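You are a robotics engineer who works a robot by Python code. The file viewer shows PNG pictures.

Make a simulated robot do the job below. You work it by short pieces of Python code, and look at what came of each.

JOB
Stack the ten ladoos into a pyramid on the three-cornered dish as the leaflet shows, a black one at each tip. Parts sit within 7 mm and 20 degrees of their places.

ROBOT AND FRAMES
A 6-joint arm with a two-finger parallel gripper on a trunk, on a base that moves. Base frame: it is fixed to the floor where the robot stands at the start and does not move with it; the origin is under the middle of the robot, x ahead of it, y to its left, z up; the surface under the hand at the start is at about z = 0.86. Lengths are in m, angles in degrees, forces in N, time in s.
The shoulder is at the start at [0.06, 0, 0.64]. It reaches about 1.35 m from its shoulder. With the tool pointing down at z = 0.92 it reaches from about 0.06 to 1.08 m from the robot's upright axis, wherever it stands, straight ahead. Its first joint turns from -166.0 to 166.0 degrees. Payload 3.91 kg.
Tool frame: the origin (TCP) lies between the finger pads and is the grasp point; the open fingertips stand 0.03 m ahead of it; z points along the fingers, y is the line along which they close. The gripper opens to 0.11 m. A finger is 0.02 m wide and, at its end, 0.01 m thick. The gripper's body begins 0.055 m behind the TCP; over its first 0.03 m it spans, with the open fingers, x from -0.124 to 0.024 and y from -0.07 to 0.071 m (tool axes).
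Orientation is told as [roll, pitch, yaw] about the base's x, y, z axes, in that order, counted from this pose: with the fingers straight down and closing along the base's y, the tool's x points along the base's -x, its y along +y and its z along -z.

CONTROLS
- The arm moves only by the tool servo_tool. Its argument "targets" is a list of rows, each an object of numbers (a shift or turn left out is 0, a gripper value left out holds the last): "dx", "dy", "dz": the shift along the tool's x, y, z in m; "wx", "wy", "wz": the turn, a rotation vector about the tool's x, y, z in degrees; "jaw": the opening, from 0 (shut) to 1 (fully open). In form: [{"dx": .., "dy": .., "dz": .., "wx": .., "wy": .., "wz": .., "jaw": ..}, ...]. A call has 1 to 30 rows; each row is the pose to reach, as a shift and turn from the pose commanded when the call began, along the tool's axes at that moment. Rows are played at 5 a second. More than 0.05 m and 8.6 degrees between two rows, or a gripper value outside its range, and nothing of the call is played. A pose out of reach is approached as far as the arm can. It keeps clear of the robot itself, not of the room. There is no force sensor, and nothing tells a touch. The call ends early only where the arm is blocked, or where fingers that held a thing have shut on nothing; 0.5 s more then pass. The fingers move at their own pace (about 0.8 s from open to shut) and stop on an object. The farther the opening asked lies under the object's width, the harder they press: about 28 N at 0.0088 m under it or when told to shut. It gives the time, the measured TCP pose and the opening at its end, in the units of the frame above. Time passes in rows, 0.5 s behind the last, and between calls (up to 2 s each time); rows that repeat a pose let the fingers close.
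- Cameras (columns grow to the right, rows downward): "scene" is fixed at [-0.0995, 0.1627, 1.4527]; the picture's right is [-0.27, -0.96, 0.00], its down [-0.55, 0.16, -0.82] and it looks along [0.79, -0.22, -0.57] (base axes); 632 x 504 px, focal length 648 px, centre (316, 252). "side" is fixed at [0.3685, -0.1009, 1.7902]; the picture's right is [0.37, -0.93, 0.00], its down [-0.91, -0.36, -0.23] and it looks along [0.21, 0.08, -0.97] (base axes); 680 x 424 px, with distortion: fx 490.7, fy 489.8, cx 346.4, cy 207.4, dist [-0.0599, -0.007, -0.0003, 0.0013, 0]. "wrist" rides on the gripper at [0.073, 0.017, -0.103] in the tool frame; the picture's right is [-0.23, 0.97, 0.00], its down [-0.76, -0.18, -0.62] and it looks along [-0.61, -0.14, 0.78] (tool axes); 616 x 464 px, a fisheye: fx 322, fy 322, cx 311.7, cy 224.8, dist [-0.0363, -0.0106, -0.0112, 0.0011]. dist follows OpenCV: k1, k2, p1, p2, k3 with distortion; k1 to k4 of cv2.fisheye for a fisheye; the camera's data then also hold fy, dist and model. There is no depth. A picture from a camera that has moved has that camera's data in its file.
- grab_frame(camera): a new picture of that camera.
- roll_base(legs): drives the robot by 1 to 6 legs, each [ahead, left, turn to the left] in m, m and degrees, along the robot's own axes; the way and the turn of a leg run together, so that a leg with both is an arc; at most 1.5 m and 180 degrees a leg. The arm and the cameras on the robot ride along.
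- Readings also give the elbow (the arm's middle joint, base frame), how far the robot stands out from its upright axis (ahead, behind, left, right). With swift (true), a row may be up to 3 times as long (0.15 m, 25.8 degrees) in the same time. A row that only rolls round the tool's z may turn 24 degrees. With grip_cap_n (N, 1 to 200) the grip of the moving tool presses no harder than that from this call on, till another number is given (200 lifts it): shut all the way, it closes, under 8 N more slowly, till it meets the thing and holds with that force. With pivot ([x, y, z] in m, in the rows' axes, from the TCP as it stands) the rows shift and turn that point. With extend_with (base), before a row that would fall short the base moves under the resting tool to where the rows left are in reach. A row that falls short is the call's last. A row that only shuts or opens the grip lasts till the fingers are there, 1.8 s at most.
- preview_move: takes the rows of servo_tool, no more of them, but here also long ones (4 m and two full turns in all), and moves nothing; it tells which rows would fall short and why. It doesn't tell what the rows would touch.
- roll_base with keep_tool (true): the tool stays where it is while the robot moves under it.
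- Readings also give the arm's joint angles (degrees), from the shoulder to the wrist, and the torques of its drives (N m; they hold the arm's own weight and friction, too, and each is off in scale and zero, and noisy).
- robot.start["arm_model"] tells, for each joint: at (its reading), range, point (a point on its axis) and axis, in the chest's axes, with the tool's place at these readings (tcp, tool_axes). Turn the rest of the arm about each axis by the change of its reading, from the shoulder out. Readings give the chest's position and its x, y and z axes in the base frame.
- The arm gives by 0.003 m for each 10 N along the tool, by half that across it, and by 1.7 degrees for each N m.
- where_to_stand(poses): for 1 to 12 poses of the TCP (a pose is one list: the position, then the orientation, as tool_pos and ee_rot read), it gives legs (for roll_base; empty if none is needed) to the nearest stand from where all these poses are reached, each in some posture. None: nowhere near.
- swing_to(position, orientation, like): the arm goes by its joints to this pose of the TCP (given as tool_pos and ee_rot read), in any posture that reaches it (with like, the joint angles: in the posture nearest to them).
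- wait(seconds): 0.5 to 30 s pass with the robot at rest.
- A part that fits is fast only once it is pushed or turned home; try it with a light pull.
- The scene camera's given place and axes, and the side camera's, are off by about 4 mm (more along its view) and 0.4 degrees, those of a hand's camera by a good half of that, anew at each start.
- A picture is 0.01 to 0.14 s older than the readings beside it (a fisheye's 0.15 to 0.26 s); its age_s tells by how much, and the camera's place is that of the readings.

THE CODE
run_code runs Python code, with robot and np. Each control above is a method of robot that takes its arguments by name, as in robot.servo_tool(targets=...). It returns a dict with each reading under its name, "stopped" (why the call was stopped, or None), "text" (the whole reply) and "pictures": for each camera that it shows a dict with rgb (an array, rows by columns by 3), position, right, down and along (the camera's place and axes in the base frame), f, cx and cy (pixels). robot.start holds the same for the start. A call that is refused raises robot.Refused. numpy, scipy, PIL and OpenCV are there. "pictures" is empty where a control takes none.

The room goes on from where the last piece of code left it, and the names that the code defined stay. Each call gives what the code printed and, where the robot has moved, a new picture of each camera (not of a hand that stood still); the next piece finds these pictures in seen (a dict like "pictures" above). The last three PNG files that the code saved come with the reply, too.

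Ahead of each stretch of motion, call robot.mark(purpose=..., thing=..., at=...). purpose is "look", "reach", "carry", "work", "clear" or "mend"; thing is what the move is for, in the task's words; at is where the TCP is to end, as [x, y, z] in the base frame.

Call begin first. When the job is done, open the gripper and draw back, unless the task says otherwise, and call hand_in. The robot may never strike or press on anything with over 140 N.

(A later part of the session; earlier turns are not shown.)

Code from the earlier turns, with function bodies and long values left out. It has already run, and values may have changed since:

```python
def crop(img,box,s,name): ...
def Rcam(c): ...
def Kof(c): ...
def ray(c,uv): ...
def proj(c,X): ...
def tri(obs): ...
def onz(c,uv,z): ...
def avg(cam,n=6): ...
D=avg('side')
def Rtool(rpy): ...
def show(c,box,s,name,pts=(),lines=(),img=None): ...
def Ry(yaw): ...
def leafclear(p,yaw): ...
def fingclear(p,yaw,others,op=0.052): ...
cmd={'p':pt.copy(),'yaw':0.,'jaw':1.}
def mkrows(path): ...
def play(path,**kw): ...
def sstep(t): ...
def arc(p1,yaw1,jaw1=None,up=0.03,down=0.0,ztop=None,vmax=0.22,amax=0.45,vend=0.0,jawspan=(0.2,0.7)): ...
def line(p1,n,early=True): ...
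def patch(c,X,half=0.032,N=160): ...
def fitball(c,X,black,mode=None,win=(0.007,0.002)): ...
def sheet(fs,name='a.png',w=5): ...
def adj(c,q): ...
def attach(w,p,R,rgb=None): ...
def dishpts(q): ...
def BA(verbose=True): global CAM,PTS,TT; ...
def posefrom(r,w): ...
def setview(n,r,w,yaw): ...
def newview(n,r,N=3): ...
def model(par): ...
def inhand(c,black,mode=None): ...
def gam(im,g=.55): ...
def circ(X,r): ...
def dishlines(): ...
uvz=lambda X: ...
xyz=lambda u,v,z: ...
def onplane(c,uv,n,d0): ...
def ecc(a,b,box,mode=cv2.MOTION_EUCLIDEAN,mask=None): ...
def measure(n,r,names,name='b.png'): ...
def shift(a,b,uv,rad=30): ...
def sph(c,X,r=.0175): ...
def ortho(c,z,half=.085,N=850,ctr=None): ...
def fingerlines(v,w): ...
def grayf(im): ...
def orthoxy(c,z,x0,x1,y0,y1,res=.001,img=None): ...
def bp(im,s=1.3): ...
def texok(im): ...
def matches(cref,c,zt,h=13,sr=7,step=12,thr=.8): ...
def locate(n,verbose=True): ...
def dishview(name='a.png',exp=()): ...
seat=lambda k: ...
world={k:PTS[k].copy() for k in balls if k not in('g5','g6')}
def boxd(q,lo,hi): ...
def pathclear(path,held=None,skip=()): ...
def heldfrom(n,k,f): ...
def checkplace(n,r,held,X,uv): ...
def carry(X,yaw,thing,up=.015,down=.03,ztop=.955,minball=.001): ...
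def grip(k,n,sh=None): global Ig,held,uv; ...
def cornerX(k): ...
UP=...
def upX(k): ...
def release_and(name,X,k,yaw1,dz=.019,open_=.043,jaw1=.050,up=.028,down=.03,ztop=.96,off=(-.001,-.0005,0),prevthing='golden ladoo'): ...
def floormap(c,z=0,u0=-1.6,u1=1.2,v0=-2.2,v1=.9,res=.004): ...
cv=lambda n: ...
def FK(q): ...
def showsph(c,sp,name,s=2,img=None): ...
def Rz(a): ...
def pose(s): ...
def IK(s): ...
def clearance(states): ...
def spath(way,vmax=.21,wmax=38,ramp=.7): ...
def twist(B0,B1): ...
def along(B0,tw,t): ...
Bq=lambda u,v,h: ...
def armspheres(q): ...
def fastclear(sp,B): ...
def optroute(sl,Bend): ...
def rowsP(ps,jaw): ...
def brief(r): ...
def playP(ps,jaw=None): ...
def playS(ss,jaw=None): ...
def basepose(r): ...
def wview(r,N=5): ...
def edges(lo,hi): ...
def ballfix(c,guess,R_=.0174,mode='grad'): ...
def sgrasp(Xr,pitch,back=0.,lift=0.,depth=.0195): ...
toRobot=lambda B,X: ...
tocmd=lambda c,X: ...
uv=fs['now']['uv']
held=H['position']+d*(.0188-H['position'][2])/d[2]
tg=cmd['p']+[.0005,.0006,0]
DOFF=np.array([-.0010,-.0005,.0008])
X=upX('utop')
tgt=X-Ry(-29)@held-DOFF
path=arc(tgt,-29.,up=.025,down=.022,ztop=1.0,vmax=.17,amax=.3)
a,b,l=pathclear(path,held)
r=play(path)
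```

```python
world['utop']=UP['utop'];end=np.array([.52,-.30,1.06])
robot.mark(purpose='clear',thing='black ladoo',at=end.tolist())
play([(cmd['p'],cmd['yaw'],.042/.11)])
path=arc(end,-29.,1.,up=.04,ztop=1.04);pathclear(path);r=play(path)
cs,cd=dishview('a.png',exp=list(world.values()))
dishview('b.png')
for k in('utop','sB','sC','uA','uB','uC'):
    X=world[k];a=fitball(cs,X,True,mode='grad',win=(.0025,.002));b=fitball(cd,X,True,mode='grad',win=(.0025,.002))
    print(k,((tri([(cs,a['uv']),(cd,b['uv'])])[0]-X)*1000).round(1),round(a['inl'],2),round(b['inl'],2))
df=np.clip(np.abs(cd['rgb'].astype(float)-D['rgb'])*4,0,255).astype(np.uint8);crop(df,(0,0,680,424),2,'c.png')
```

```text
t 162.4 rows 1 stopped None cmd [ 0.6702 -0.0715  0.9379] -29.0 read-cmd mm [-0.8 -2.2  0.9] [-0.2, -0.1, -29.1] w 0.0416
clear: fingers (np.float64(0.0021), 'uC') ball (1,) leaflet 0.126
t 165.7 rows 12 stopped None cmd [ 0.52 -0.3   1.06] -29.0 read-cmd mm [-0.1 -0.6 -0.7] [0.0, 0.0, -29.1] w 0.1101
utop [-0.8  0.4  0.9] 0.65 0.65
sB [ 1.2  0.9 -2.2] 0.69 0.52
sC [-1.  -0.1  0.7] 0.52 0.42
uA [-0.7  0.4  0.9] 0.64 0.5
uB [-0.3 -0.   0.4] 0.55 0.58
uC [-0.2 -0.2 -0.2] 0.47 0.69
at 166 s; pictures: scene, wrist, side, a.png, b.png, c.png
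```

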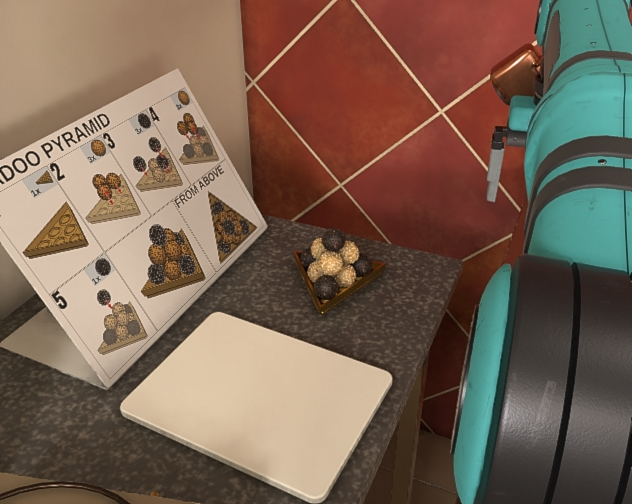

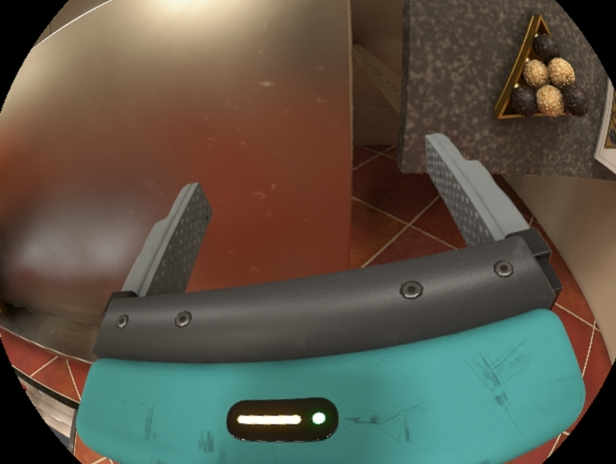

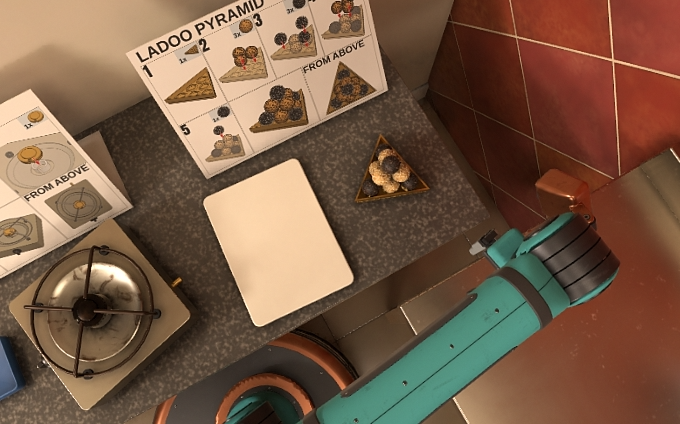

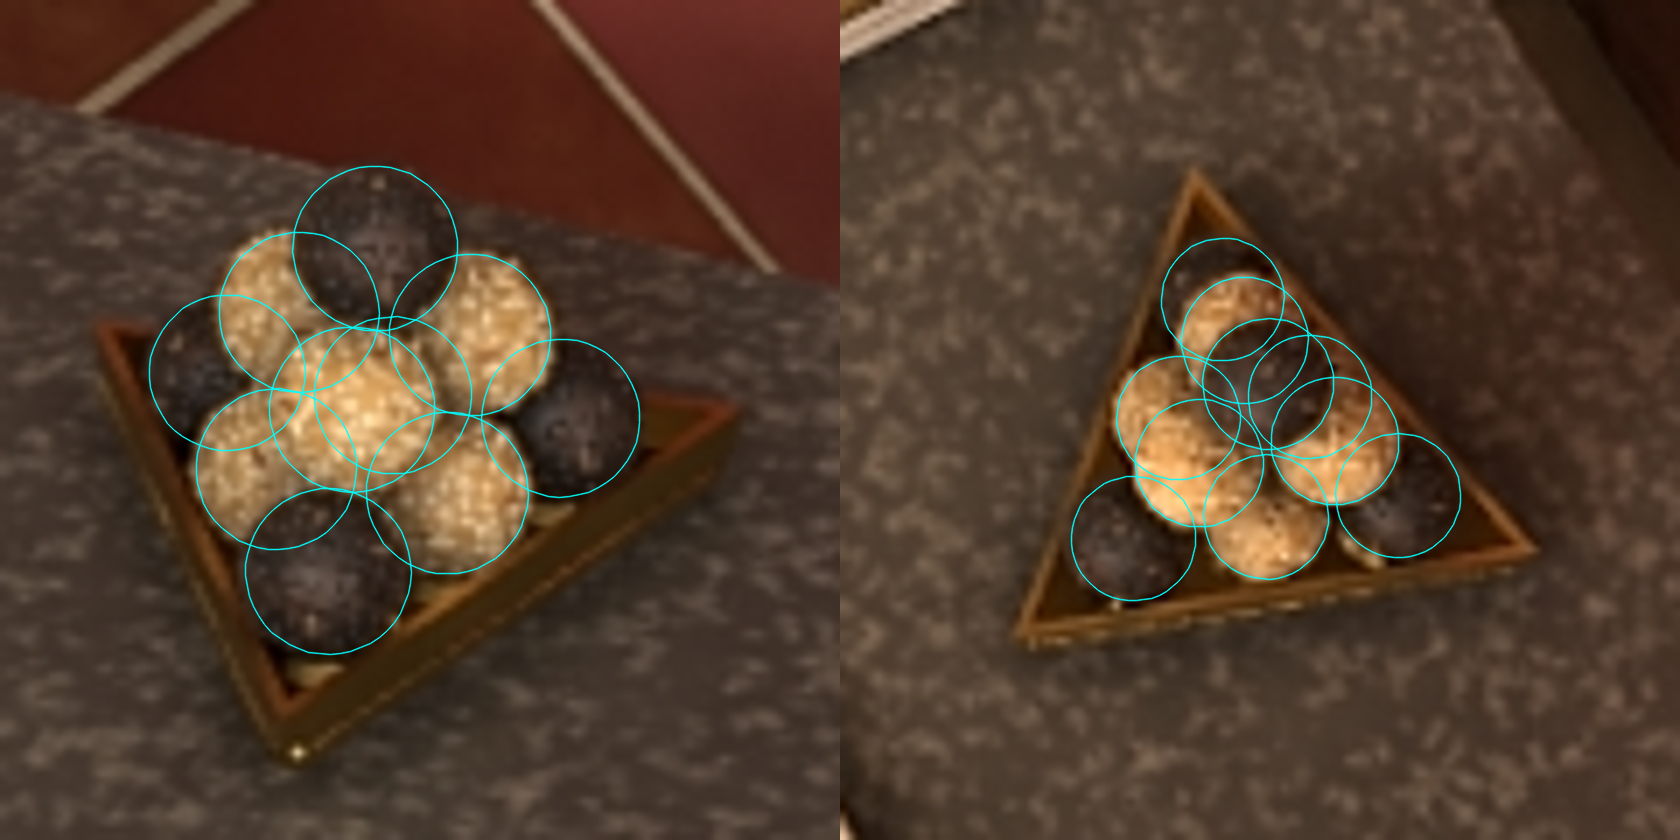

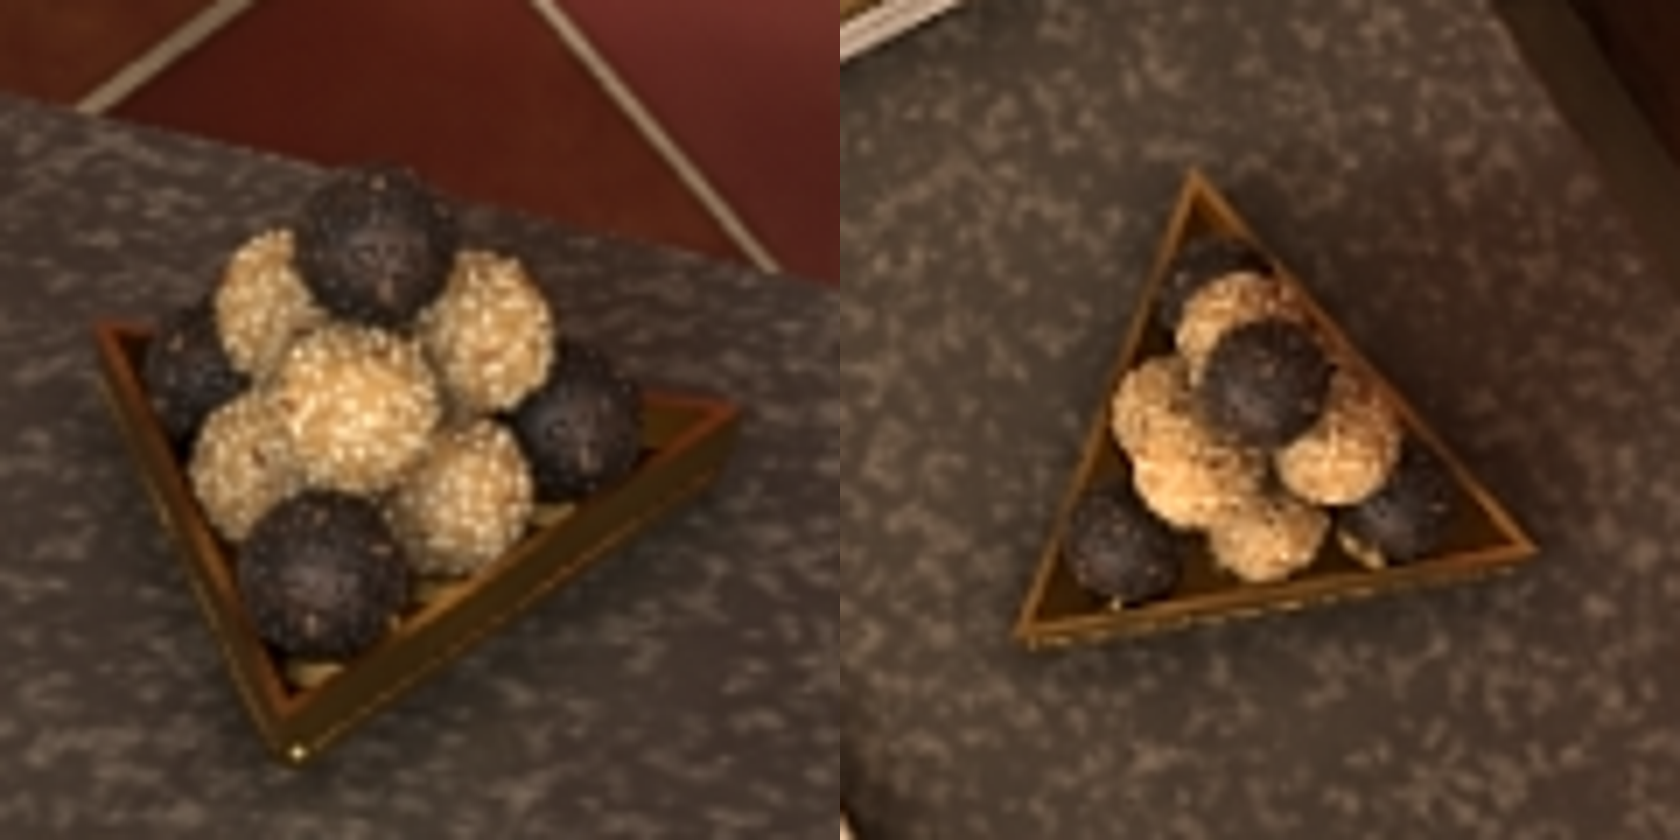

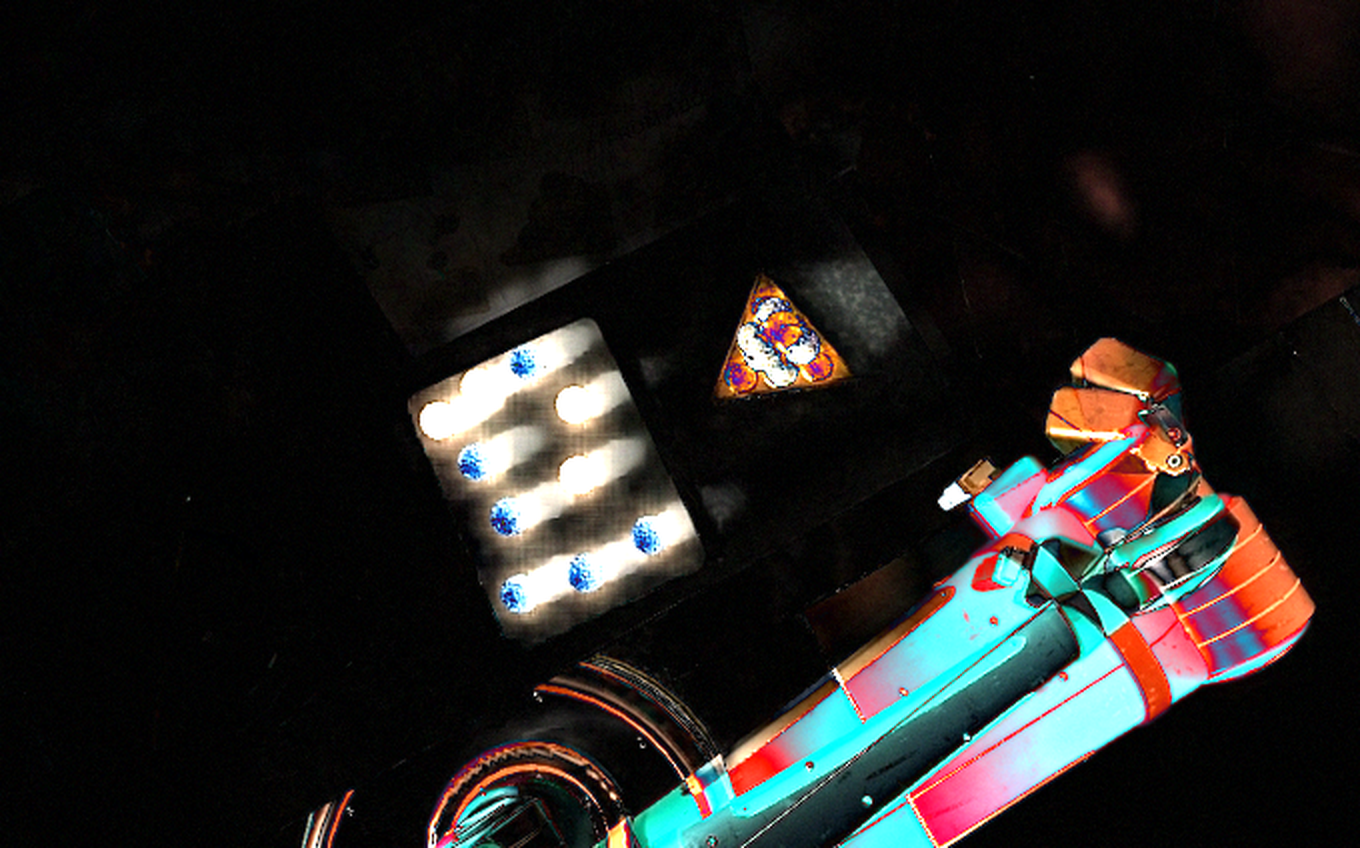

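```python
s_a=cs['rgb'].copy();r=robot.wait(seconds=3.);cs,cd=dishview('a.png')
for k in('utop','uB','uA','uC','sB'):print(k,shift(s_a,cs['rgb'],proj(cs,world[k]),11))
print(r['width'],r['tool_pos'])
```

```text
utop (0.972, array([ 0.03, -0.1 ]), array([0.8069, 0.9684], dtype=float32))
uB (1.0, array([-0.01, -0.  ]), array([0.9999, 1.0008], dtype=float32))
uA (1.0, array([-0., -0.]), array([1.0001, 1.    ], dtype=float32))
uC (1.0, array([-0.01, -0.  ]), array([1.0013, 0.9994], dtype=float32))
sB (0.999, array([ 0.01, -0.  ]), array([0.9992, 1.002 ], dtype=float32))
0.1101 [0.5199, -0.3005, 1.0592]
at 169 s; pictures: scene, wrist, side, a.png
```

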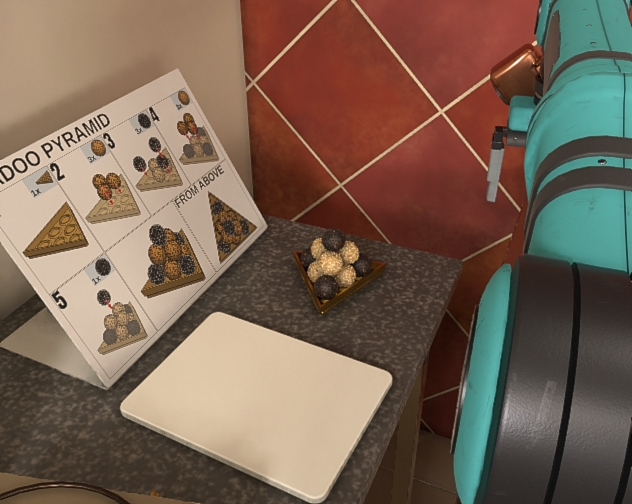

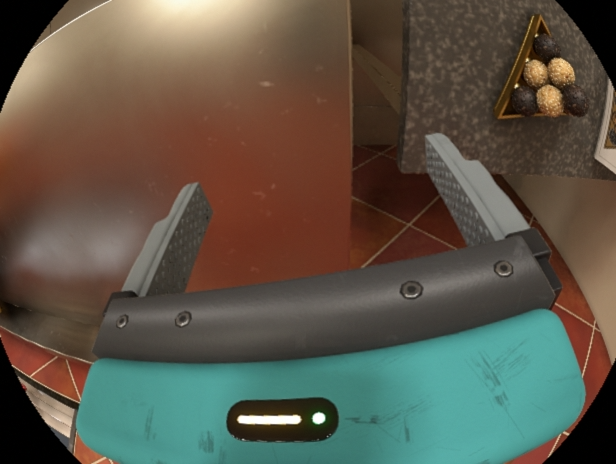

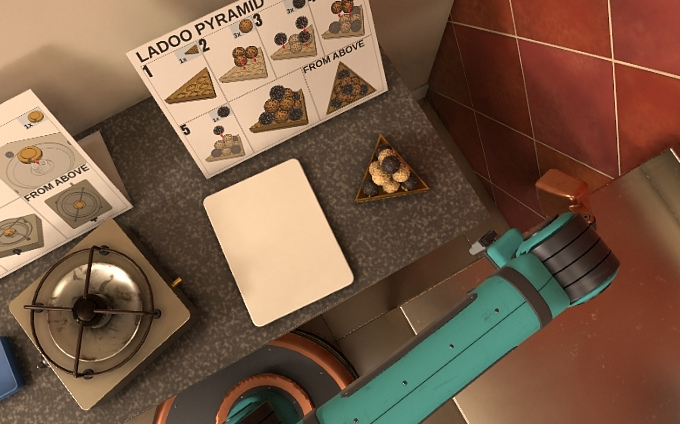

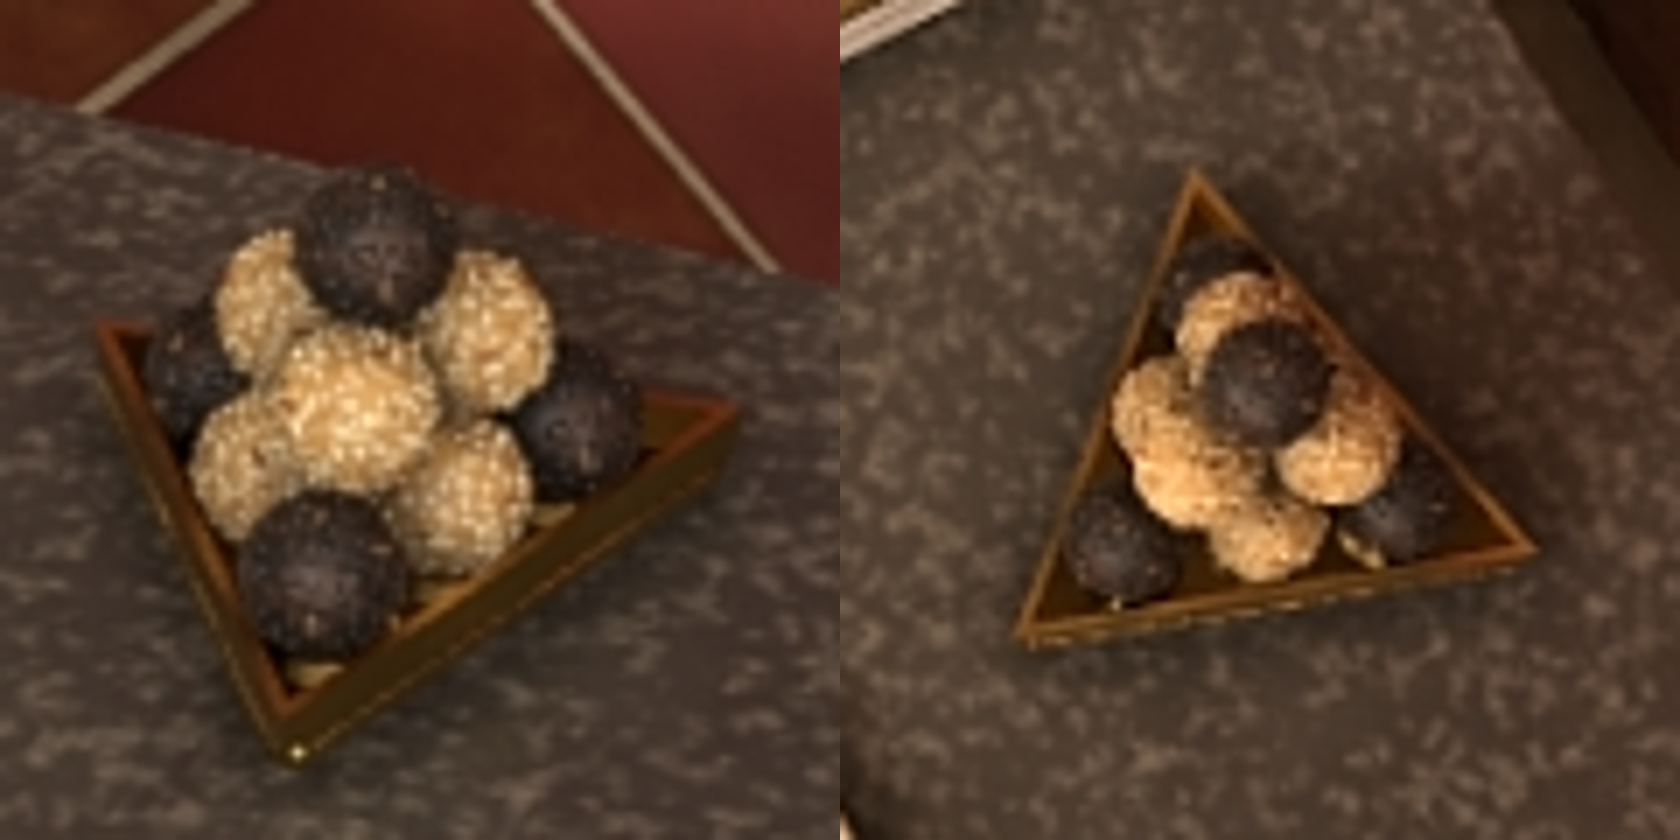

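Request:
hand_in()

```text
Handed in.
```

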